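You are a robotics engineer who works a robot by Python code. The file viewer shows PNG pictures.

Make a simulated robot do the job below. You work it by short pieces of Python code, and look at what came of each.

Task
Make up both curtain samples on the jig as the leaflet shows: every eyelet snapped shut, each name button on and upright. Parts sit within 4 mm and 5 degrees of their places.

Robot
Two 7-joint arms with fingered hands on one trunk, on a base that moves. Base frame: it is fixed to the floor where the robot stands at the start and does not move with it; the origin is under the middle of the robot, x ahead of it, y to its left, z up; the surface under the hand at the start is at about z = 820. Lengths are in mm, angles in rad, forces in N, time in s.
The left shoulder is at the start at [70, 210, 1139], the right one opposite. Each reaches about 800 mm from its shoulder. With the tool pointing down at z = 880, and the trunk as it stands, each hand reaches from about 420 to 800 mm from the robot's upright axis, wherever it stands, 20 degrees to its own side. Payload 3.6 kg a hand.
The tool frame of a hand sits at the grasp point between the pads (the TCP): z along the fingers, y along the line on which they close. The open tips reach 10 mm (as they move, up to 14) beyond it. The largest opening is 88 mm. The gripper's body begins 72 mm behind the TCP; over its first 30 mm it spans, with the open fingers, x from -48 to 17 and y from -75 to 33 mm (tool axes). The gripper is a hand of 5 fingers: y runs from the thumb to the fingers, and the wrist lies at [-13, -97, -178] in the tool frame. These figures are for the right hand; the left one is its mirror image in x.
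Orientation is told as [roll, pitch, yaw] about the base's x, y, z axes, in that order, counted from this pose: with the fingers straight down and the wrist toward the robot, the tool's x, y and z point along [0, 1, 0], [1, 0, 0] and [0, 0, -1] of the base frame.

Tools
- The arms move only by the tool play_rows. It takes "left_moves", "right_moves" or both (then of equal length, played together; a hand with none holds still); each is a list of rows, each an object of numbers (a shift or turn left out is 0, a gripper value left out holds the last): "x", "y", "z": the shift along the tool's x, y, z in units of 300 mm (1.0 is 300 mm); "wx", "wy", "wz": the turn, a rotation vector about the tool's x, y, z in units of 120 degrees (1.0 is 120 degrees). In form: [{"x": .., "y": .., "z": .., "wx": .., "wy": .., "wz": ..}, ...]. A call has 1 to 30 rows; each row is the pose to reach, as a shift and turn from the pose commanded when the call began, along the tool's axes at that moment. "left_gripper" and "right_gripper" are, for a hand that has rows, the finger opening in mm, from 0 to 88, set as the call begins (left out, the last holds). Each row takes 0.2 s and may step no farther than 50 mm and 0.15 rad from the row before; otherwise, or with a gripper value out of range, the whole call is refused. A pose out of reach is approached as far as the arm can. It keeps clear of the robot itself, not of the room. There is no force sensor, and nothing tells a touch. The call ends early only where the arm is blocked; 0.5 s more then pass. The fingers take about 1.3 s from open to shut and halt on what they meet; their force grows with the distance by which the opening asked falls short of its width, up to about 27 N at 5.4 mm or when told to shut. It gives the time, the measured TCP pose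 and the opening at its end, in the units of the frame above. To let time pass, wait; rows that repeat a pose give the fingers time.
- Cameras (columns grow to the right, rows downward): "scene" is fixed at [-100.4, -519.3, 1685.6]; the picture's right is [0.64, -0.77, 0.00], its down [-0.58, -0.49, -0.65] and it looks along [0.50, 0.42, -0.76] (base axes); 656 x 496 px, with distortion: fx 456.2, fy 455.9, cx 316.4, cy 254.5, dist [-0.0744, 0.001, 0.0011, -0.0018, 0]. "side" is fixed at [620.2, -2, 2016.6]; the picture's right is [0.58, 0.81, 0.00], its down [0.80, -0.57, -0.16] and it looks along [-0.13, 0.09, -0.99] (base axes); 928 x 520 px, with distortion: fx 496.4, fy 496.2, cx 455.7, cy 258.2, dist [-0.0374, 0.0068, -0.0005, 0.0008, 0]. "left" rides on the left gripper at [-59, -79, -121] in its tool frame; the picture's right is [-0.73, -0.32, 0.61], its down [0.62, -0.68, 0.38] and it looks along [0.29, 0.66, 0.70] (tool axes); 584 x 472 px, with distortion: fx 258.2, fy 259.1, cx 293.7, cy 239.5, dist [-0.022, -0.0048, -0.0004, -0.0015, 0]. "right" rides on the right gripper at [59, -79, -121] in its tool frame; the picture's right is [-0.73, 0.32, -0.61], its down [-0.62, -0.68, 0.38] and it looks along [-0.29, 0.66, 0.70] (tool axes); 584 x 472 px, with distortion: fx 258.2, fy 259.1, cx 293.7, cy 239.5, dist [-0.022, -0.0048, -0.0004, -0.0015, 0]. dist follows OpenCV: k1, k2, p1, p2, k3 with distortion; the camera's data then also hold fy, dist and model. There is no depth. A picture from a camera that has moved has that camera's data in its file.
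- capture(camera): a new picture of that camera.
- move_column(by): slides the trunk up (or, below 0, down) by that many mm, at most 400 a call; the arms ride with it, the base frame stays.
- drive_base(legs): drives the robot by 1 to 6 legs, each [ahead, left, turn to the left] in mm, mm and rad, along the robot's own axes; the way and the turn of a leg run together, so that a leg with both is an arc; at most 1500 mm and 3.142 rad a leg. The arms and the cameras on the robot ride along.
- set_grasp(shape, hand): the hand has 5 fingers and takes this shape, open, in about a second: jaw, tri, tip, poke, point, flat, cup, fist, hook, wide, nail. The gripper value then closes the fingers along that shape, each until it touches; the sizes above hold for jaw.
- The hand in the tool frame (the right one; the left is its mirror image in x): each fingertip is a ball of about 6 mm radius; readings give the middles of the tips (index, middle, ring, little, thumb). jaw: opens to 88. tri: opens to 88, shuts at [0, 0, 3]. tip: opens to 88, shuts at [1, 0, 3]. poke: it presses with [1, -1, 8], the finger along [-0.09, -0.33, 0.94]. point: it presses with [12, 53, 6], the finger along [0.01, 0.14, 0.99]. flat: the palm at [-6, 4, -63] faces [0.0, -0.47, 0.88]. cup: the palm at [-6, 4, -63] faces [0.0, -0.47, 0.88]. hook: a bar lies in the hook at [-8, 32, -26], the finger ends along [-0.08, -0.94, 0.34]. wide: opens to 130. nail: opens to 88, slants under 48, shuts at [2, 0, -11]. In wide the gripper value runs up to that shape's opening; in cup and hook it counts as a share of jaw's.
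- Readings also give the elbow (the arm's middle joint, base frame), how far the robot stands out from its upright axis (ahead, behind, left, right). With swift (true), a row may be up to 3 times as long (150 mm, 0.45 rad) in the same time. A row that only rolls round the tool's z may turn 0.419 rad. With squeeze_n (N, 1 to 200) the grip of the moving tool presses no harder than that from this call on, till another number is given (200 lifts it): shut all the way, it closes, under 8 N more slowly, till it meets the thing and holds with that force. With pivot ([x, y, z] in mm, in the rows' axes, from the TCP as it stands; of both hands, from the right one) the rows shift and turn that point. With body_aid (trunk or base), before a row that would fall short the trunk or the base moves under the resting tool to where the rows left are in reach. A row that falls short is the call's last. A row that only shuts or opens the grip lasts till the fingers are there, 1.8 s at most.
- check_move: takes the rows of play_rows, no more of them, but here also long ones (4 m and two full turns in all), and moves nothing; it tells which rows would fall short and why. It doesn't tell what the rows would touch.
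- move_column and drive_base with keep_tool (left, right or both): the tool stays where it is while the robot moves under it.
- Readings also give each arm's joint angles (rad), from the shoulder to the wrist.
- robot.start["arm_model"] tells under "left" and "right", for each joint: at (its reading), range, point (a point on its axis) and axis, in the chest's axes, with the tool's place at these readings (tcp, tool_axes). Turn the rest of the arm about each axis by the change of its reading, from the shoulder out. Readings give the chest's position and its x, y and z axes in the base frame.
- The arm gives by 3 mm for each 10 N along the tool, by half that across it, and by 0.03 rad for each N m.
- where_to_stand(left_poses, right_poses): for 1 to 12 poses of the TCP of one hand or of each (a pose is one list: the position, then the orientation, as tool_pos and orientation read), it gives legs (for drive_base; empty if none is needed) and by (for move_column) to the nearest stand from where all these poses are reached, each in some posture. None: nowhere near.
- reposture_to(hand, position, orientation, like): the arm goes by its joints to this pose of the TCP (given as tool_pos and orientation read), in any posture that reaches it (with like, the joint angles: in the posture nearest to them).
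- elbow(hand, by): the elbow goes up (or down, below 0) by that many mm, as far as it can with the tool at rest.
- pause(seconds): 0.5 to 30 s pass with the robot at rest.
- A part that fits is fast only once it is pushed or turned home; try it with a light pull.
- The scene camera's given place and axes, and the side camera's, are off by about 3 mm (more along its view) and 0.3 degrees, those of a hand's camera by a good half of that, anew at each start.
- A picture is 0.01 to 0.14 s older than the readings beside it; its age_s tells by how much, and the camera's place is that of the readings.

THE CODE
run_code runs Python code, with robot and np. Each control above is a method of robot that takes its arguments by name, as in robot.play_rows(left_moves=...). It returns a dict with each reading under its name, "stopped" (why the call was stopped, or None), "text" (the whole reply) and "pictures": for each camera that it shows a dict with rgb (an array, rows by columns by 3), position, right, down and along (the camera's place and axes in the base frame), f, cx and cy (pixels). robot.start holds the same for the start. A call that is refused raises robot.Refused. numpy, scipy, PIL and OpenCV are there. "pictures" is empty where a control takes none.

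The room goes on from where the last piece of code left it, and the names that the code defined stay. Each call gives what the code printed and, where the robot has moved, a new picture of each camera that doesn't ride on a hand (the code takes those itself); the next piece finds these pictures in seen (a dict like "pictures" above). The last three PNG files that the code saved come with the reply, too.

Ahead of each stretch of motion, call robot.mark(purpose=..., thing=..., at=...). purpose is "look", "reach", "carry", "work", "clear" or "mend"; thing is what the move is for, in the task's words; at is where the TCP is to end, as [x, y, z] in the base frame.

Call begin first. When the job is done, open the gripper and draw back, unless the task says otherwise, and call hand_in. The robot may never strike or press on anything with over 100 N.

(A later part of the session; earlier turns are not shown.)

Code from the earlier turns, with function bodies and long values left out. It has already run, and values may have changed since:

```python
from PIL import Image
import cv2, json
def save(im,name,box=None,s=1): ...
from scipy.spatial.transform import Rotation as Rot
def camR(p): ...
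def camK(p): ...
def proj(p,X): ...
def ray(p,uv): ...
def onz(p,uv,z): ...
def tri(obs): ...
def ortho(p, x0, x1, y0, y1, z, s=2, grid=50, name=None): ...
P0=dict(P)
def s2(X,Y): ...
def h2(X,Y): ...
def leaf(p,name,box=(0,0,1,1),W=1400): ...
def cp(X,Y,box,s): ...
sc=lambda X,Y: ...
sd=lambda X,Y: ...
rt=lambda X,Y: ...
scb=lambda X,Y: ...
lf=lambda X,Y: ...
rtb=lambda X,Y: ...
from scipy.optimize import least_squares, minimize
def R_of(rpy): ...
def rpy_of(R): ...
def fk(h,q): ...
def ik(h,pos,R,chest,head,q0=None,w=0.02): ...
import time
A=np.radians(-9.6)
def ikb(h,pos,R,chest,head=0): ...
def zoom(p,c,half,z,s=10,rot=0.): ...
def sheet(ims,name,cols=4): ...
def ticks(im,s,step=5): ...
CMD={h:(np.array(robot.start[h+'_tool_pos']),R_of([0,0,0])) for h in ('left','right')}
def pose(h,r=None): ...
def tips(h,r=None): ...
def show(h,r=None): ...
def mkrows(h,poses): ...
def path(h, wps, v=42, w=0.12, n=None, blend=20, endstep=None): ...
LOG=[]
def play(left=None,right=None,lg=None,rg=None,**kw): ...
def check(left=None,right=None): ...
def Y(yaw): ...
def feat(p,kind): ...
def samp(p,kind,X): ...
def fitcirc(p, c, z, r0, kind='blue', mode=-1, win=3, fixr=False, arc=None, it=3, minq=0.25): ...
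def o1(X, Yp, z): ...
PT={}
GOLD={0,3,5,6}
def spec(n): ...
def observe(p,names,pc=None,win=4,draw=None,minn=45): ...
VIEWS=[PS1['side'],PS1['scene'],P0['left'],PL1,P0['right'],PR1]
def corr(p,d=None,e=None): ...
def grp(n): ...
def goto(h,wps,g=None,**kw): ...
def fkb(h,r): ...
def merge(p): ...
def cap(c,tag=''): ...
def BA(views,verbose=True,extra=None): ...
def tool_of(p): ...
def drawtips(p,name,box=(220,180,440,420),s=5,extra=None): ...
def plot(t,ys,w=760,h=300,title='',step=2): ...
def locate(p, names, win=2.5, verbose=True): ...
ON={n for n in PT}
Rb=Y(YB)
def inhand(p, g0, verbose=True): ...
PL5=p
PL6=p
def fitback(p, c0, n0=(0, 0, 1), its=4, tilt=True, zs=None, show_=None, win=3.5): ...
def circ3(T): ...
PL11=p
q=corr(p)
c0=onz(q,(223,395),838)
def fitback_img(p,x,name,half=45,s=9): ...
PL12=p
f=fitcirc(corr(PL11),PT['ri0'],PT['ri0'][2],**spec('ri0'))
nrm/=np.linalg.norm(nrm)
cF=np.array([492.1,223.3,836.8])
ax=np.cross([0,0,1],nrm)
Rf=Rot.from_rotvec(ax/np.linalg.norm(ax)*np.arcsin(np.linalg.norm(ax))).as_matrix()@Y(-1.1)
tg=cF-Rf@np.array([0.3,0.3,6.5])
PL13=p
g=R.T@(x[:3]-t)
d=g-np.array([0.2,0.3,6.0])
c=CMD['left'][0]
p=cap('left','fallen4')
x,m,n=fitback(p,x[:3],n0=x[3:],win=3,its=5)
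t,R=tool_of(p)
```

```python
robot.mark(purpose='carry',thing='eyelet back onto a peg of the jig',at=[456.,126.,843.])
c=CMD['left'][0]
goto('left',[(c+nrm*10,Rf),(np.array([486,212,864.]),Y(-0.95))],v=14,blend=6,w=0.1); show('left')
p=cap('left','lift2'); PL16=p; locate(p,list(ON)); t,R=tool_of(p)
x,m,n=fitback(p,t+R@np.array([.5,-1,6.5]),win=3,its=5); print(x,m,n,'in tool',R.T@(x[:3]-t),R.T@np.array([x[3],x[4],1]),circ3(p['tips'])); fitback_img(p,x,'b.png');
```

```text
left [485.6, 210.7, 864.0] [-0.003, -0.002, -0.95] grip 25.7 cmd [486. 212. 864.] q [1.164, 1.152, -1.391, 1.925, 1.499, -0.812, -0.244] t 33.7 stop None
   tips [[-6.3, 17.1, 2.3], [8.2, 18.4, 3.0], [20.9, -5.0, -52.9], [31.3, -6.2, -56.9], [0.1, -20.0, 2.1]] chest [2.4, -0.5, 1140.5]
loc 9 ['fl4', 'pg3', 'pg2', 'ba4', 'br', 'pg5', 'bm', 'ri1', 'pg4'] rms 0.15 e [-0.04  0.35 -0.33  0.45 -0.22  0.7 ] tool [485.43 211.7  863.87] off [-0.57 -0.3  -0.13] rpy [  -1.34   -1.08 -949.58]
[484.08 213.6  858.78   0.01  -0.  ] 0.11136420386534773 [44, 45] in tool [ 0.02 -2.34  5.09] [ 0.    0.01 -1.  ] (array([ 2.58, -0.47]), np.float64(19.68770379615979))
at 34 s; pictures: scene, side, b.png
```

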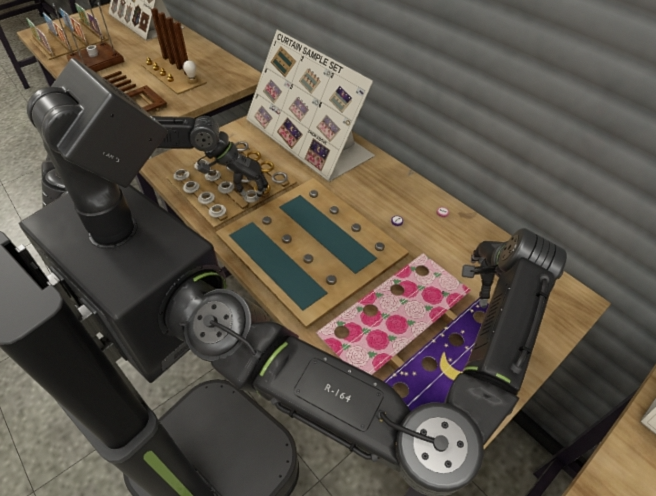

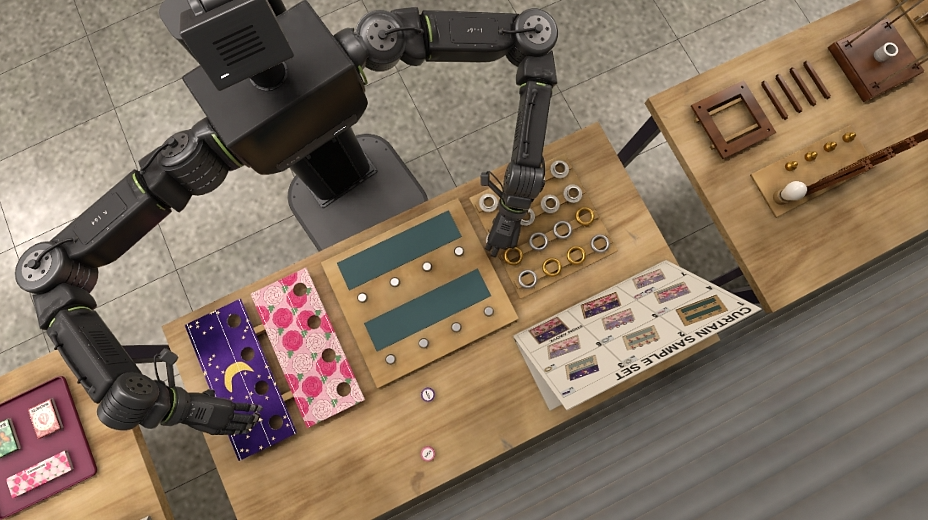

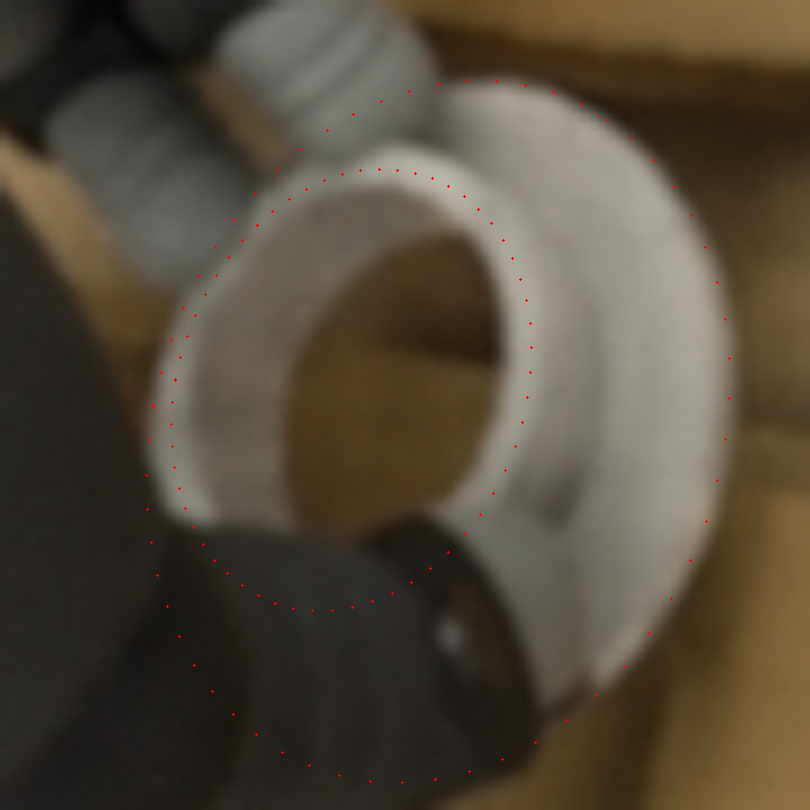

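```python
def held(p,zt=7.0,g0=(0.7,-1.2),name=None):
    t,R=tool_of(p); c=t+R@np.r_[g0,zt]
    x,m,n=fitback(p,c,win=3,its=4,zs=c[2]); g=R.T@(x[:3]-t)
    xf,_,_=fitback(p,x[:3],n0=x[3:],win=2,its=3)
    print('held',x,round(m,2),n,'tool',g,'free',R.T@(xf[:3]-t),xf[3:],'tips',circ3(p['tips']))
    if name: fitback_img(p,x,name)
    return x,g
_,G=held(PL16)
Rb=Y(-0.7)
pg=PT['pg4']; hv=np.r_[pg[:2],858.]-Rb@np.r_[G[:2],0]
goto('left',[(hv+[0,0,7],Rb),(hv+[0.3,0.5,0],Rb)],v=30,blend=7); show('left')
p=cap('left','p4hov2'); PL17=p; locate(p,[n for n in ON if n!='pg4'])
x,G=held(p); print('err',x[:2]-pg[:2])
drawtips(p,'a.png',box=(240,200,400,380),s=6,extra=[(x[:3],23.1),(pg,10.),(pg-[0,0,10],12)]);
```

```text
held [485.39 212.98 856.87  -0.02   0.02] 0.2 [43, 43] tool [ 0.73 -1.07  7.  ] free [ 0.06 -2.25  5.23] [ 0. -0.] tips (array([ 2.58, -0.47]), np.float64(19.68770379615979))
left [456.1, 125.2, 857.5] [-0.003, 0.004, -0.703] grip 17.9 cmd [456.5 125.5 858. ] q [1.131, 0.993, -1.422, 2.152, 0.925, -0.944, 0.56] t 35.5 stop None
   tips [[-7.2, 12.3, 3.7], [8.4, 15.9, 3.3], [21.0, -5.3, -47.0], [29.9, -6.9, -52.2], [0.0, -16.8, 1.9]] chest [2.7, -0.9, 1140.0]
loc 4 ['br', 'pg5', 'bm', 'pg6'] rms 0.20 e [-0.37  0.19 -0.43  0.26 -0.91  0.66] tool [455.67 125.45 857.47] off [-0.85 -0.04 -0.53] rpy [  -2.23    2.43 -702.49]
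held [451.4  126.33 850.47   0.05   0.15] 0.14 [11, 16] tool [-2.08 -3.81  7.01] free [ -8.47 -10.03  -7.56] [-0.01  0.32] tips (array([ 3.94, -0.38]), np.float64(16.882926993494635))
err [-4.47  0.09]
at 36 s; pictures: scene, side, a.png
```

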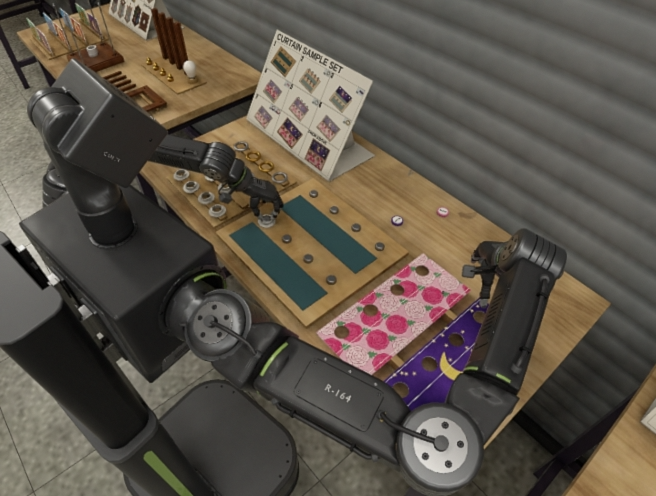

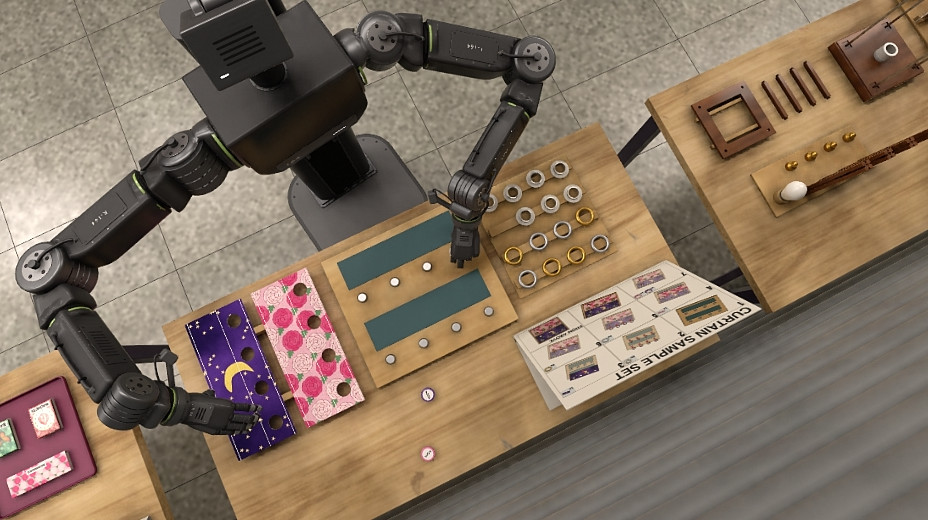

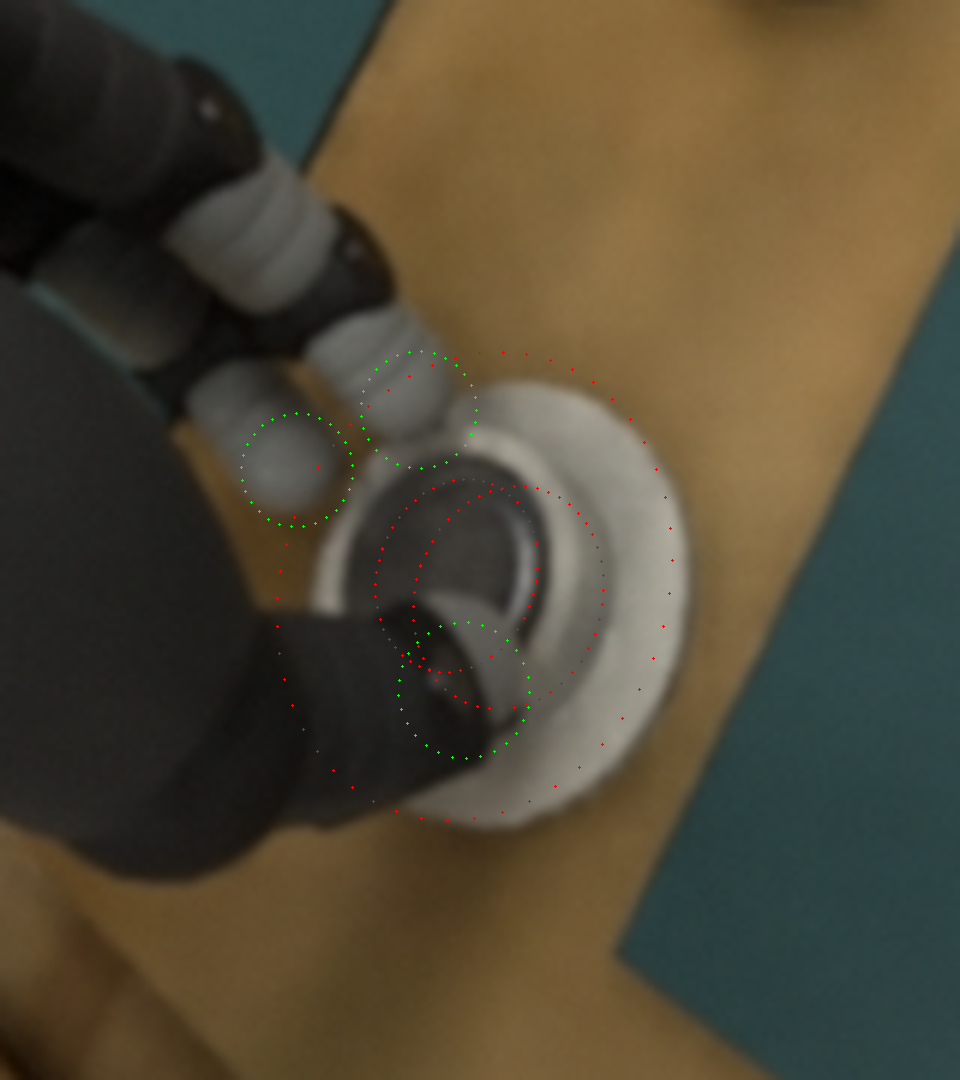

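```python
p=cap('left','p4seat'); locate(p,[n for n in ON if n!='pg4'])
x,m,n=fitback(p,np.r_[pg[:2],837.],win=3,its=5); print(x,m,n,pg)
x,m,n=fitback(p,np.r_[pg[:2],837.],win=3,its=5,zs=837.); print(x,m,n,pg)
fitback_img(p,x,'a.png');
for r in LOG[-6:]: print(r['clock'],r['left_grip_width'])
print(robot.capture(camera='side')['text'])
```

```text
loc 6 ['pg3', 'pg2', 'br', 'pg5', 'bm', 'pg6'] rms 0.31 e [ 0.06  0.11 -0.01 -0.41 -0.89  0.73] tool [456.14 125.61 857.62] off [-0.38  0.12 -0.38] rpy [  -2.51    2.67 -702.45]
[455.34 126.68 839.02  -0.02  -0.  ] 0.09075461656628647 [56, 28] [455.87 126.24 844.98]
[456.01 126.5  837.     0.01   0.01] 0.10788471073678707 [57, 29] [455.87 126.24 844.98]
27.8 42.1
29.9 37.5
31.1 35.0
32.2 27.3
33.7 25.7
35.5 17.9
taken
at 37 s; pictures: a.png
```

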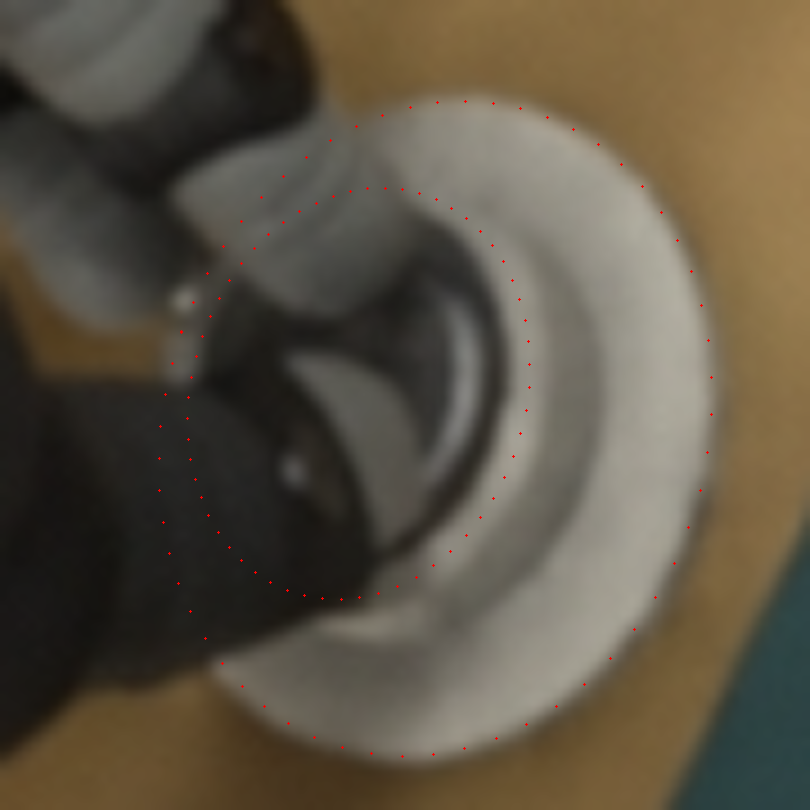

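```python
t0=time.time()
names=[n for n in PT if n not in('fl0','ba0')]
new=[PL5,PL6,PL12,PL13,PL16]
VIEWS=[v for v in VIEWS if not any(v is q for q in new)]
for p in new:
    p['obs']=observe(p,[n for n in names if not(n=='pg4' and p is PL5) and n[:2]!='ri'],corr(p),win=2.2); VIEWS.append(p)
for p in VIEWS:
    if p['cam']=='left' and p is not P0['left']:
        for n in list(p['obs']):
            if n[:2]=='ri' and int(n[2]) in GOLD: p['obs'].pop(n)
BA(VIEWS,2); print(time.time()-t0)
for n in PT: 
    if n[:2] in('fl','pg'): print(n,PT[n],end='; ')
```

```text
side None 42 rms 0.17 None []
   scene None 41 rms 0.23 None []
   left None 25 rms 0.20 [-0.44  0.    0.21 -1.89 -0.82  0.2 ] []
   left b0hover 17 rms 0.17 [ 0.22 -0.46  0.06  0.11  0.27  0.06] []
   right None 7 rms 0.10 [-0.18  0.27  0.06  0.58  0.26 -0.21] []
   right park 14 rms 0.19 [ 0.01 -0.2  -0.17 -0.45 -0.74 -0.58] []
   left b0low2 11 rms 0.13 [ 0.06  0.59 -0.23  1.05  0.   -0.84] []
   right park2 15 rms 0.18 [ 0.18  0.13  0.15 -0.13 -0.93  0.32] []
   left b0at2 9 rms 0.62 [ 0.59 -0.09  0.05 -0.29 -0.31 -0.16] [('ri7', array([0.1, 2.1])), ('pg0', array([-0.5, -0.9]))]
   left p4hover 4 rms 0.11 [-0.25  0.27 -0.51  0.7  -0.13  0.43] []
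   left b0again 7 rms 0.11 [ 0.09 -0.81  0.72  0.36  0.76 -0.33] []
   left fallen 6 rms 0.27 [-0.45  0.16 -0.26  0.5  -1.02 -0.92] []
   left fallen2 9 rms 0.38 [ 0.15 -0.27 -0.01 -0.04 -0.84  0.98] [('pg2', array([ 0.4, -1.1]))]
   left lift2 8 rms 0.11 [ 0.04  0.36 -0.11  0.38  0.22  0.59] []
scene [-2.28 -1.   -0.75 -2.79  2.84 -1.02] +- [1.73 1.91 1.78 1.63 1.4  1.21]
side [-0.2   0.68 -1.2  -1.47 -2.12 -0.38] +- [2.14 2.43 1.74 2.01 1.77 1.22]
left [-0.37  0.73  1.54  1.17  3.45 -2.58] +- [0.9  0.89 1.08 1.2  1.18 1.2 ]
right [-0.79 -0.39 -3.06 -0.14 -4.37 -0.1 ] +- [1.07 0.93 1.19 1.49 1.57 1.4 ]
{'b': (831.85, 1.48), 'ba': (847.86, 1.45), 'fl': (839.81, 1.46), 'h': (852.91, 1.45), 'pg': (845.38, 1.44), 'ri': (840.45, 1.52)}
2.658966064453125
fl0 [470.11 245.21 839.81]; fl1 [479.04 309.83 839.81]; fl2 [489.46 378.21 839.81]; fl3 [501.34 440.01 839.81]; fl4 [399.01 256.76 839.81]; fl5 [413.89 319.49 839.81]; fl6 [416.82 387.97 839.81]; fl7 [432.41 451.62 839.81]; pg0 [612.71 100.1  845.38]; pg4 [455.82 126.59 845.38]; pg1 [598.27  16.45 845.38]; pg5 [441.2   42.77 845.38]; pg2 [584.29 -67.34 845.38]; pg6 [426.7  -41.08 845.38]; pg3 [ 569.94 -151.24  845.38]; pg7 [ 412.99 -123.84  845.38];
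at 37 s; pictures: none, as the robot has not moved
```

```python
def gridfit():
    def g(x):
        u=np.array([np.cos(x[2]),np.sin(x[2])]);v=np.array([-u[1],u[0]])
        return np.array([x[:2]-v*x[3]*(k%4)-u*x[4]*(k//4) for k in range(8)])
    so=least_squares(lambda x:(g(x)-np.array([PT['pg%d'%k][:2] for k in range(8)])).ravel(),[612,100,A,85,159],loss='cauchy',f_scale=.3)
    return so.x,g(so.x)
gx,PEG=gridfit(); print(gx,np.degrees(gx[2]),PEG)
for k in range(8): PT['pg%d'%k][:2]=PEG[k]
A=gx[2]; U=np.array([np.cos(A),np.sin(A)]);V=np.array([-np.sin(A),np.cos(A)])
ON.discard('pg4'); Rb=Y(-0.6); OFFD=np.array([0.25,0.15,0.7])
ZF=839.8
def descend_rows(p_end,R,hs=(9,4,1.2,0)): return [(np.array(p_end)+[0,0,h],R) for h in hs]
def path_then(h,wps,tail,v=46,w=0.12,blend=20):
    # travel through wps without easing to a stop, then the given tail rows
    pts=path(h,wps,v=v,w=w,blend=blend); return pts+tail
def pick_back(i,R):
    b=PT['fl%d'%i][:2]; tg=np.r_[b,ZF+6.3]-R@np.array([0.3,0,0])-OFFD
    robot.mark(purpose='reach',thing='eyelet back',at=[float(v) for v in tg])
    c,Rc=CMD['left']
    ps=path('left',[(np.r_[c[:2],874],Rc),(np.r_[tg[:2],874],R),(tg+[0,0,13],R)],v=46,blend=14)+descend_rows(tg,R,(7.5,3,0))
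    play(left=ps,lg=36); show('left')
    ON.discard('fl%d'%i);ON.discard('ba%d'%i)
    p=cap('left','at%d'%i); locate(p,list(ON)); t,Rt=tool_of(p)
    x,m,n=fitback(p,np.r_[b,ZF],win=3,zs=ZF); print('back',x,m,n,'moved',x[:2]-b,'tool',Rt.T@(x[:3]-t)); fitback_img(p,x,'a.png')
pick_back(6,Rb)
play(left=[CMD['left']],lg=22,squeeze_n=2); show('left')
p=cap('left','grip6'); locate(p,list(ON)); x,G=held(p,zt=6.3,name='b.png')
```

```text
[612.56 100.05  -0.17  84.94 159.31] -9.60964020163216 [[ 612.56  100.05]
 [ 598.38   16.31]
 [ 584.2   -67.44]
 [ 570.02 -151.19]
 [ 455.48  126.65]
 [ 441.3    42.9 ]
 [ 427.12  -40.85]
 [ 412.94 -124.59]]
left [417.7, 389.7, 845.5] [0.003, 0.004, -0.603] grip 35.1 cmd [416.4 387.6 845.4] q [1.004, 1.634, -1.408, 1.955, 1.719, -0.571, -0.438] t 39.5 stop None
   tips [[-7.1, 24.5, 3.3], [7.2, 24.8, 3.5], [21.2, -6.4, -46.2], [29.9, -6.9, -52.2], [0.4, -23.7, 1.7]] chest [1.7, -0.0, 1139.9]
loc 9 ['ri0', 'ba7', 'fl4', 'ba5', 'pg0', 'fl5', 'ba4', 'fl1', 'ba1'] rms 0.40 e [-0.01 -0.64  1.45 -0.41  0.82  0.71] tool [417.55 389.22 846.78] off [1.15 1.64 1.38] rpy [   3.4     4.23 -602.23]
back [416.7  387.92 839.8   -0.01  -0.01] 0.09903386273061443 [60, 82] moved [-0.13 -0.05] tool [-1.57  0.06  6.97]
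left [417.6, 389.6, 846.0] [0.003, 0.002, -0.603] grip 27.9 cmd [416.4 387.6 845.4] q [1.004, 1.634, -1.408, 1.955, 1.719, -0.571, -0.438] t 40.5 stop None
   tips [[-6.2, 19.6, 4.6], [7.8, 20.0, 2.6], [20.5, -6.3, -49.0], [30.3, -7.1, -54.0], [0.4, -20.8, 2.8]] chest [1.4, -0.1, 1139.9]
loc 10 ['ba7', 'fl4', 'ba5', 'pg0', 'fl5', 'ba4', 'fl1', 'ba1', 'ri1', 'fl7'] rms 0.18 e [-0.14 -0.65  1.18  0.3   1.39  0.86] tool [417.35 389.06 847.02] off [0.95 1.49 1.62] rpy [   3.99    3.61 -602.18]
held [415.8  388.31 840.73   0.01  -0.02] 0.1 [50, 60] tool [-1.52 -0.83  6.29] free [-2.06 -1.8   5.04] [ 0.02 -0.01] tips (array([1.36, 0.1 ]), np.float64(20.91860006205246))
at 40 s; pictures: scene, side, a.png, b.png
```

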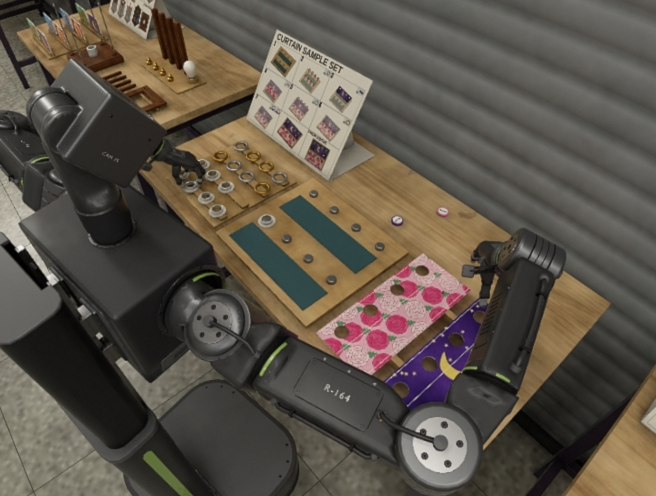

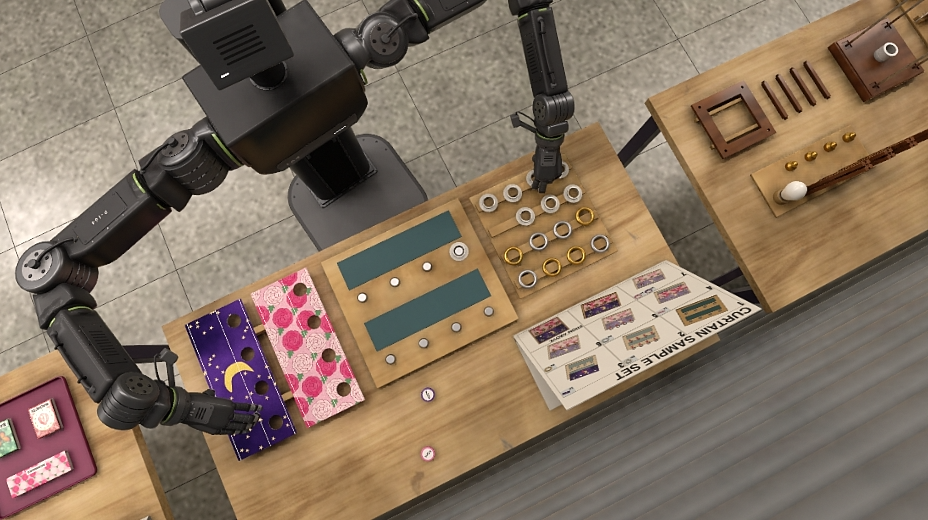

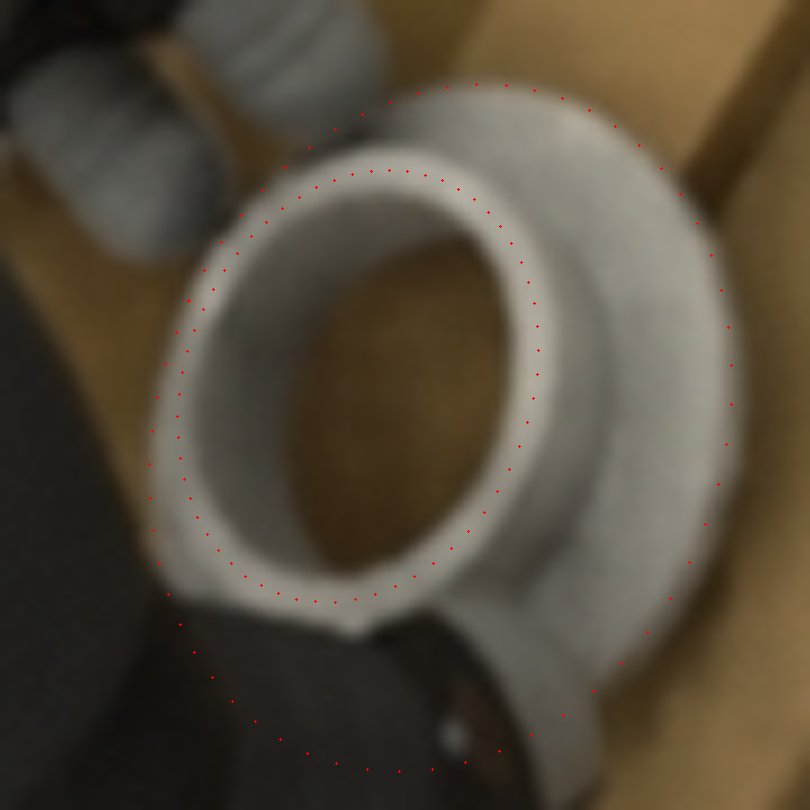

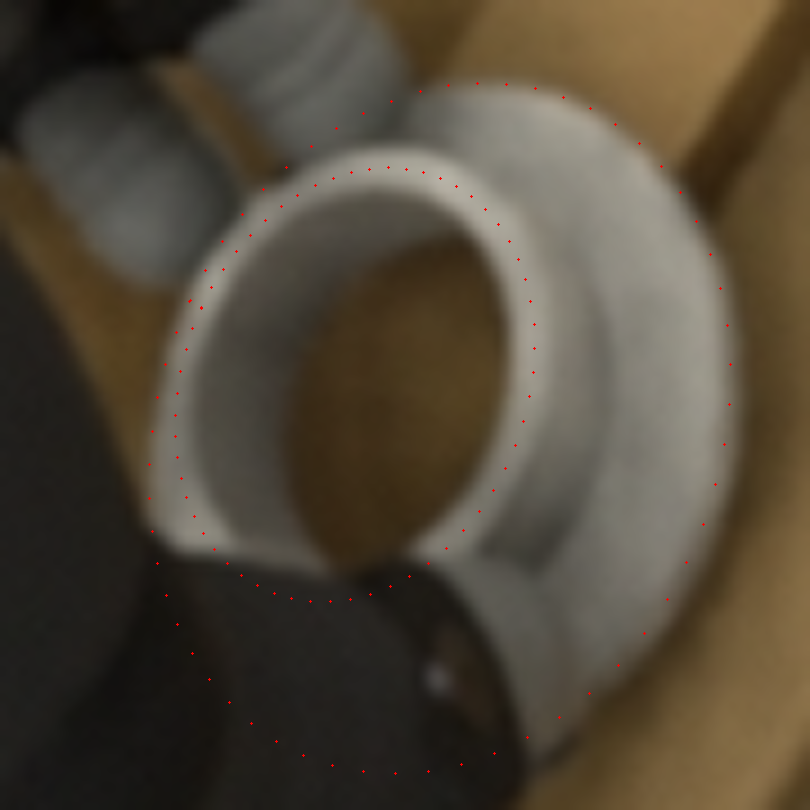

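```python
robot.mark(purpose='carry',thing='eyelet back onto a peg of the jig',at=[441.,43.,844.])
c=CMD['left'][0]
play(left=[(c+[0,0,h],Rb) for h in (-1,-1,2,8,16,22,25)]); show('left')
p=cap('left','lift6'); locate(p,list(ON)); x,G=held(p,zt=6.3,name='b.png')
```

```text
left [417.6, 388.9, 869.7] [0.003, 0.004, -0.603] grip 28.2 cmd [416.4 387.6 870.4] q [1.028, 1.662, -1.365, 1.984, 1.731, -0.634, -0.419] t 42.4 stop None
   tips [[-7.3, 17.9, 2.5], [7.8, 20.0, 2.6], [20.5, -6.3, -49.0], [30.3, -7.1, -54.0], [-0.2, -19.7, 2.1]] chest [1.6, -0.1, 1139.9]
loc 10 ['ri0', 'ba7', 'fl4', 'ba5', 'fl5', 'ba4', 'ri4', 'fl1', 'ba1', 'fl7'] rms 0.48 e [ 0.41 -0.73  0.77 -0.41 -0.24  0.09] tool [417.08 388.22 870.77] off [0.68 0.65 0.37] rpy [   3.71    3.79 -602.87]
held [416.61 387.26 864.48  -0.01   0.03] 0.18 [50, 42] tool [-1.09  0.18  6.29] free [-1.93 -1.48  3.94] [0.04 0.01] tips (array([2.84, 0.34]), np.float64(20.272797720591278))
at 42 s; pictures: scene, side, b.png
```

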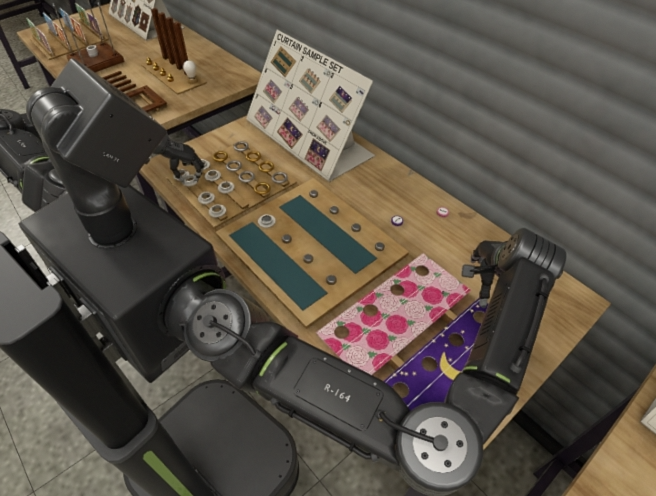

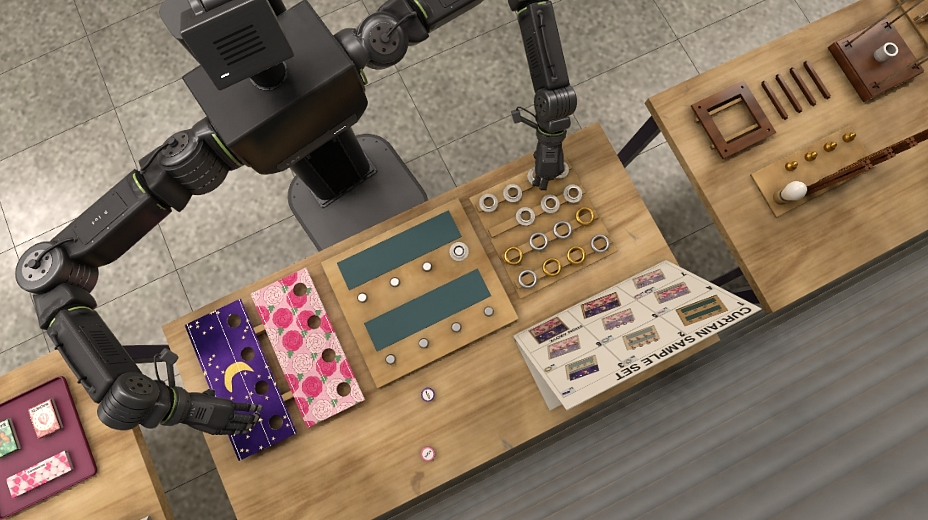

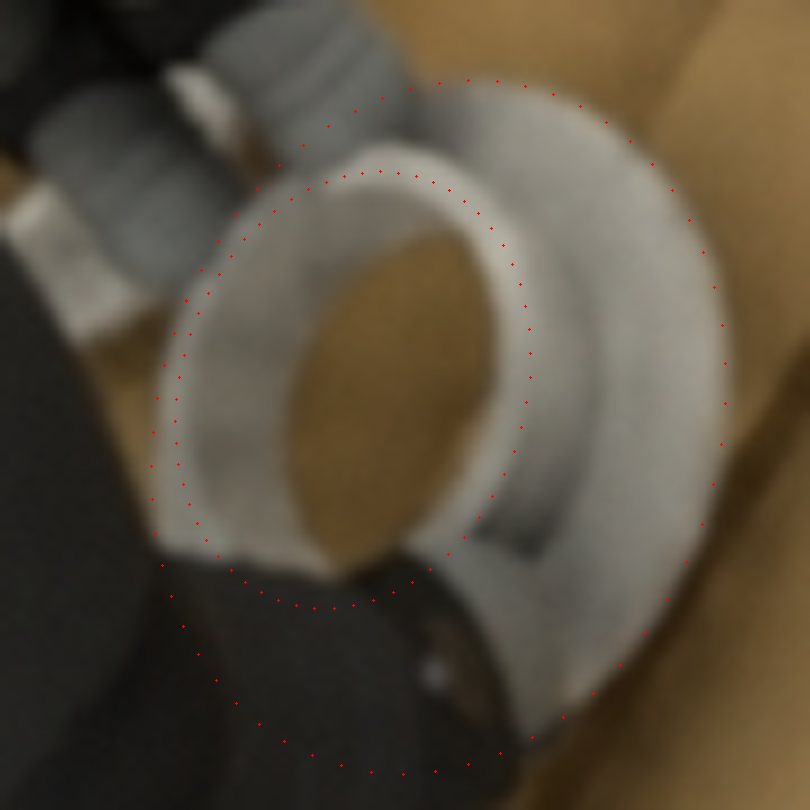

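```python
x,G=held(p,zt=5.3,g0=(-1.4,-.5))
def to_peg(k,R,G,lift=False):
    pg=PEG[k]; hv=np.r_[pg,856.]-R@np.r_[G[:2],0]-np.array([-0.3,-0.3,0.5]); c,Rc=CMD['left']
    robot.mark(purpose='carry',thing='eyelet back onto a peg of the jig',at=[float(hv[0]),float(hv[1]),843.])
    wp=([(np.r_[c[:2],874],Rc)] if lift else [])+[(np.r_[hv[:2],872],R),(hv+[0,0,4],R)]
    play(left=path('left',wp,v=47,blend=12)+[(hv,R)]); show('left')
    ON.discard('pg%d'%k)
    p=cap('left','hov%d'%k); locate(p,list(ON))
    x,G=held(p,zt=5.3,g0=G[:2]); e=x[:2]-pg; print('err',e)
    drawtips(p,'a.png',box=(240,200,400,380),s=5,extra=[(x[:3],23.1),(PT['pg%d'%k],10.),(PT['pg%d'%k]-[0,0,10],12)])
    return e,G,p
e,G,p=to_peg(5,Rb,G)
```

```text
held [415.86 387.37 865.47   0.02   0.01] 0.19 [49, 54] tool [-1.42 -0.51  5.3 ] free [-1.98 -1.55  3.84] [0.04 0.01] tips (array([2.84, 0.34]), np.float64(20.272797720591278))
left [443.0, 42.9, 855.1] [0.003, 0.0, -0.601] grip 28.2 cmd [442.8  44.1 855.5] q [1.107, 0.724, -1.438, 2.164, 0.691, -1.178, 0.895] t 45.1 stop None
   tips [[-7.3, 17.9, 2.5], [7.8, 20.0, 2.6], [21.1, -5.5, -49.7], [30.3, -7.1, -54.0], [-0.2, -19.7, 2.1]] chest [3.1, -1.2, 1141.3]
loc 4 ['pg7', 'br', 'bm', 'pg6'] rms 0.10 e [ 0.15  0.24 -0.1   0.14 -0.78  0.11] tool [443.36  43.23 855.31] off [ 0.54 -0.85 -0.19] rpy [   2.93   -0.31 -600.8 ]
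held [441.97  42.38 850.     0.04   0.03] 0.21 [51, 38] tool [-1.51 -0.67  5.3 ] free [-1.86 -1.33  4.34] [0.05 0.03] tips (array([2.84, 0.34]), np.float64(20.272797720591278))
err [ 0.67 -0.52]
at 45 s; pictures: scene, side, a.png
```

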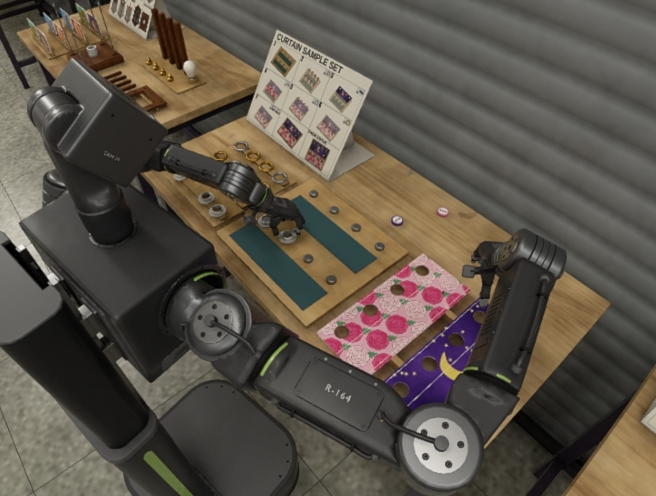

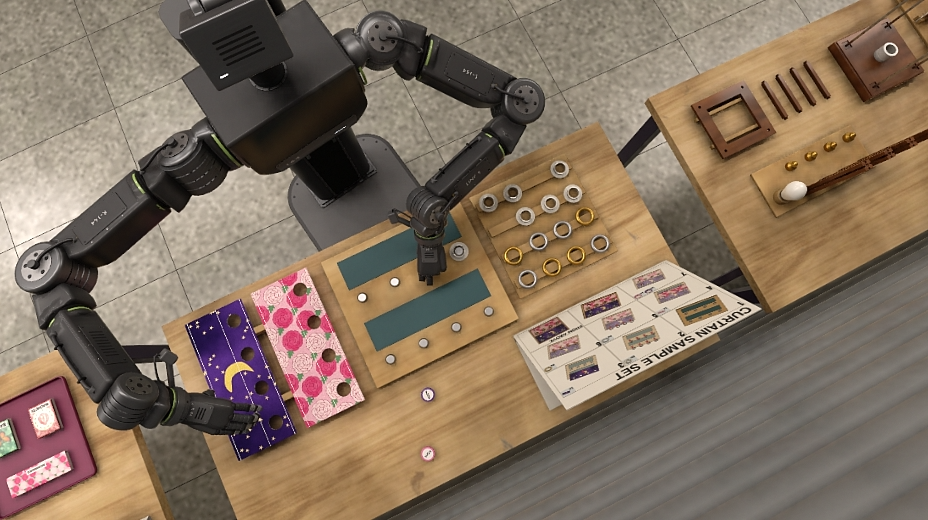

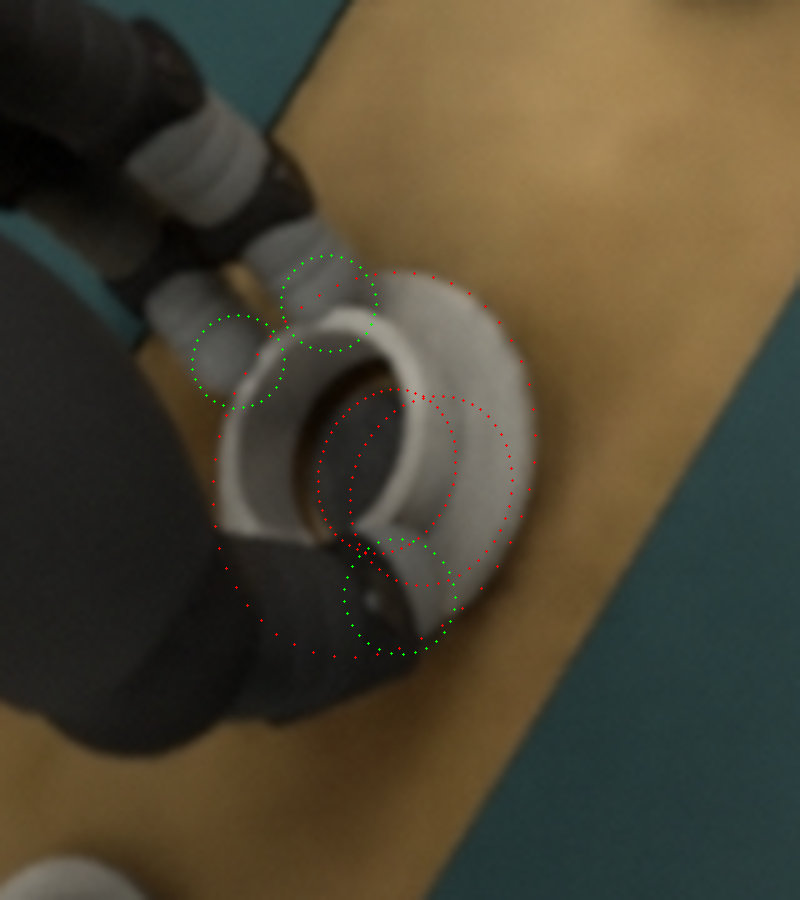

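```python
def seat_back(k,R,e):
    c=CMD['left'][0]; tg=np.r_[c[:2]-0.5*e,842.6]
    play(left=descend_rows(tg,R,(9.5,5.5,2,0))); show('left')
    robot.mark(purpose='clear',thing='eyelet back',at=[float(tg[0]),float(tg[1]),874.])
    play(left=[CMD['left']],lg=36)
    p=cap('left','seat%d'%k); locate(p,list(ON))
    x,m,n=fitback(p,np.r_[PEG[k],837.4],win=3,zs=837.4); xf,_,_=fitback(p,x[:3],win=2); print('seated',x,round(m,2),n,'d',x[:2]-PEG[k],'free',xf); fitback_img(p,x,'b.png')
    return p
p=seat_back(5,Rb,e)
```

```text
left [442.1, 43.9, 847.4] [0.001, -0.002, -0.603] grip 29.0 cmd [442.5  44.3 842.6] q [1.086, 0.728, -1.445, 2.154, 0.668, -1.157, 0.892] t 46.3 stop None
   tips [[-8.1, 18.0, 3.8], [7.6, 17.9, 3.4], [21.1, -5.5, -49.7], [30.3, -7.1, -54.0], [-0.2, -19.7, 2.1]] chest [1.4, -1.3, 1141.2]
loc 4 ['pg7', 'br', 'bm', 'pg6'] rms 0.13 e [ 0.37 -0.41  0.23 -0.03  0.34  1.1 ] tool [443.3   44.71 845.61] off [0.82 0.36 3.01] rpy [   3.64   -3.94 -601.66]
seated [444.64  43.11 837.4   -0.03   0.  ] 0.1 [54, 87] d [3.34 0.21] free [442.5   43.42 840.02  -0.    -0.01]
at 48 s; pictures: scene, side, b.png
```

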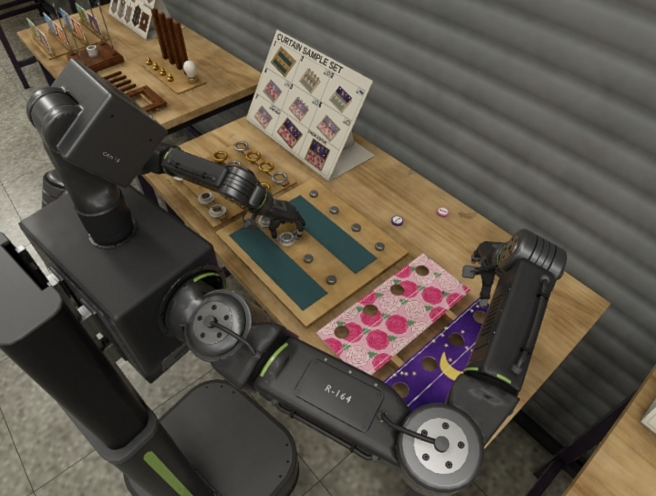

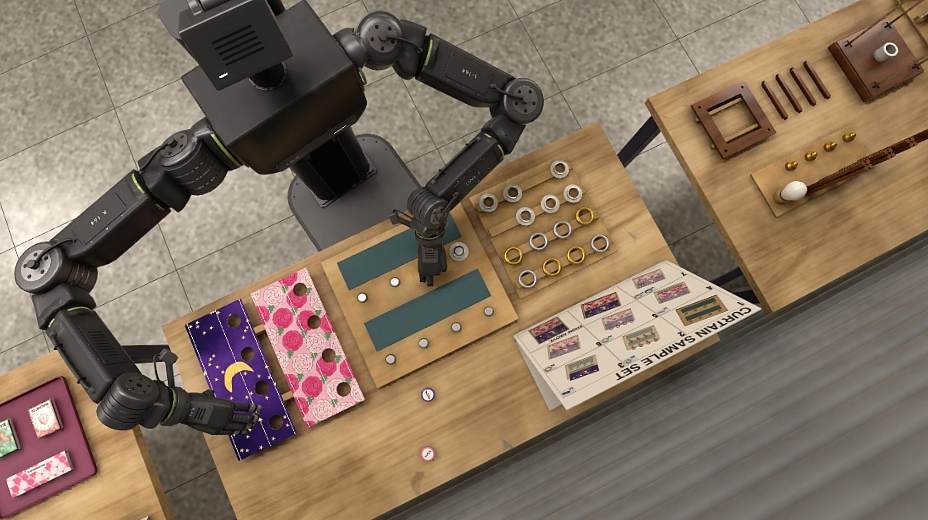

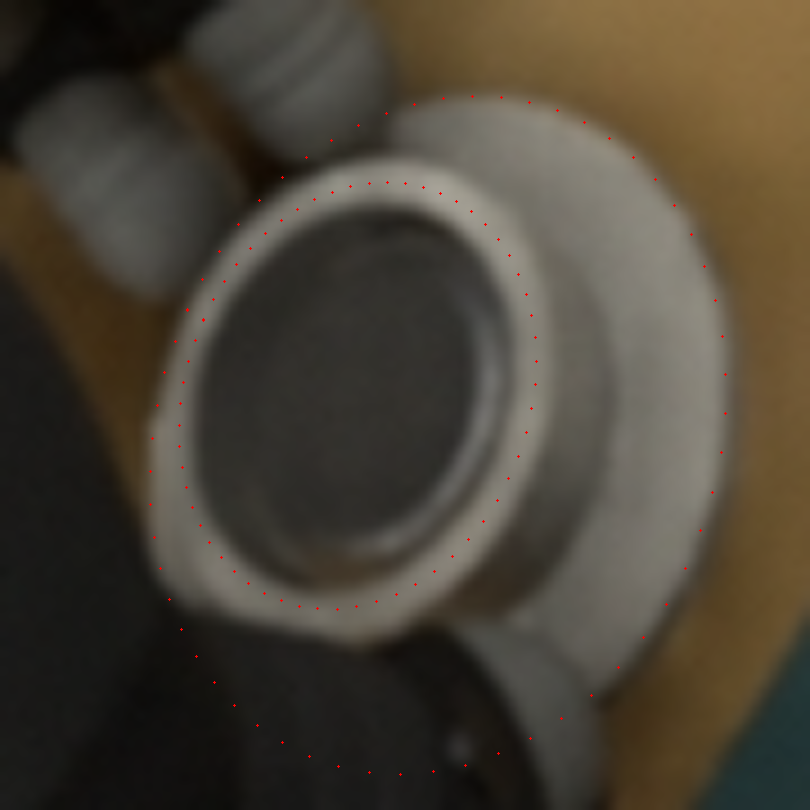

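```python
show('left')
p=cap('left','seat5b'); locate(p,list(ON)); save(p['rgb'],'a.png',s=2)
pr=cap('right','w2'); locate(pr,[n for n in ON if n[:2] in('pg','hr','hm','bm','br')]); save(pr['rgb'],'b.png',box=(0,0,200,150),s=6)
sc_=cap('scene'); save(sc_['rgb'],'c.png',box=(245,200,315,260),s=14)
```

```text
left [442.8, 44.7, 844.9] [0.003, -0.004, -0.603] grip 35.3 cmd [442.5  44.3 842.6] q [1.084, 0.73, -1.445, 2.154, 0.663, -1.157, 0.892] t 47.8 stop None
   tips [[-7.5, 22.7, 3.4], [7.7, 21.4, 1.8], [21.1, -5.5, -49.7], [30.3, -7.1, -54.0], [0.2, -26.4, 2.7]] chest [1.6, -2.4, 1139.4]
loc 5 ['pg7', 'pg3', 'br', 'bm', 'pg6'] rms 0.34 e [ 0.35 -0.41  0.18  0.21  0.58  1.1 ] tool [443.29  44.71 845.56] off [0.8  0.36 2.96] rpy [   3.7    -3.61 -601.66]
loc 14 ['hr2', 'hm2', 'pg7', 'pg3', 'hm3', 'pg0', 'pg1', 'pg2', 'br', 'hm1', 'bm', 'pg6', 'hr1', 'hr3'] rms 0.09 e [ 0.4   0.2   0.36  0.3  -0.45  0.29] tool [ 469.21 -421.55 1029.57] off [-0.79 -1.55 -0.43] rpy [  1.74  -2.11 599.77]
at 48 s; pictures: a.png, b.png, c.png
```

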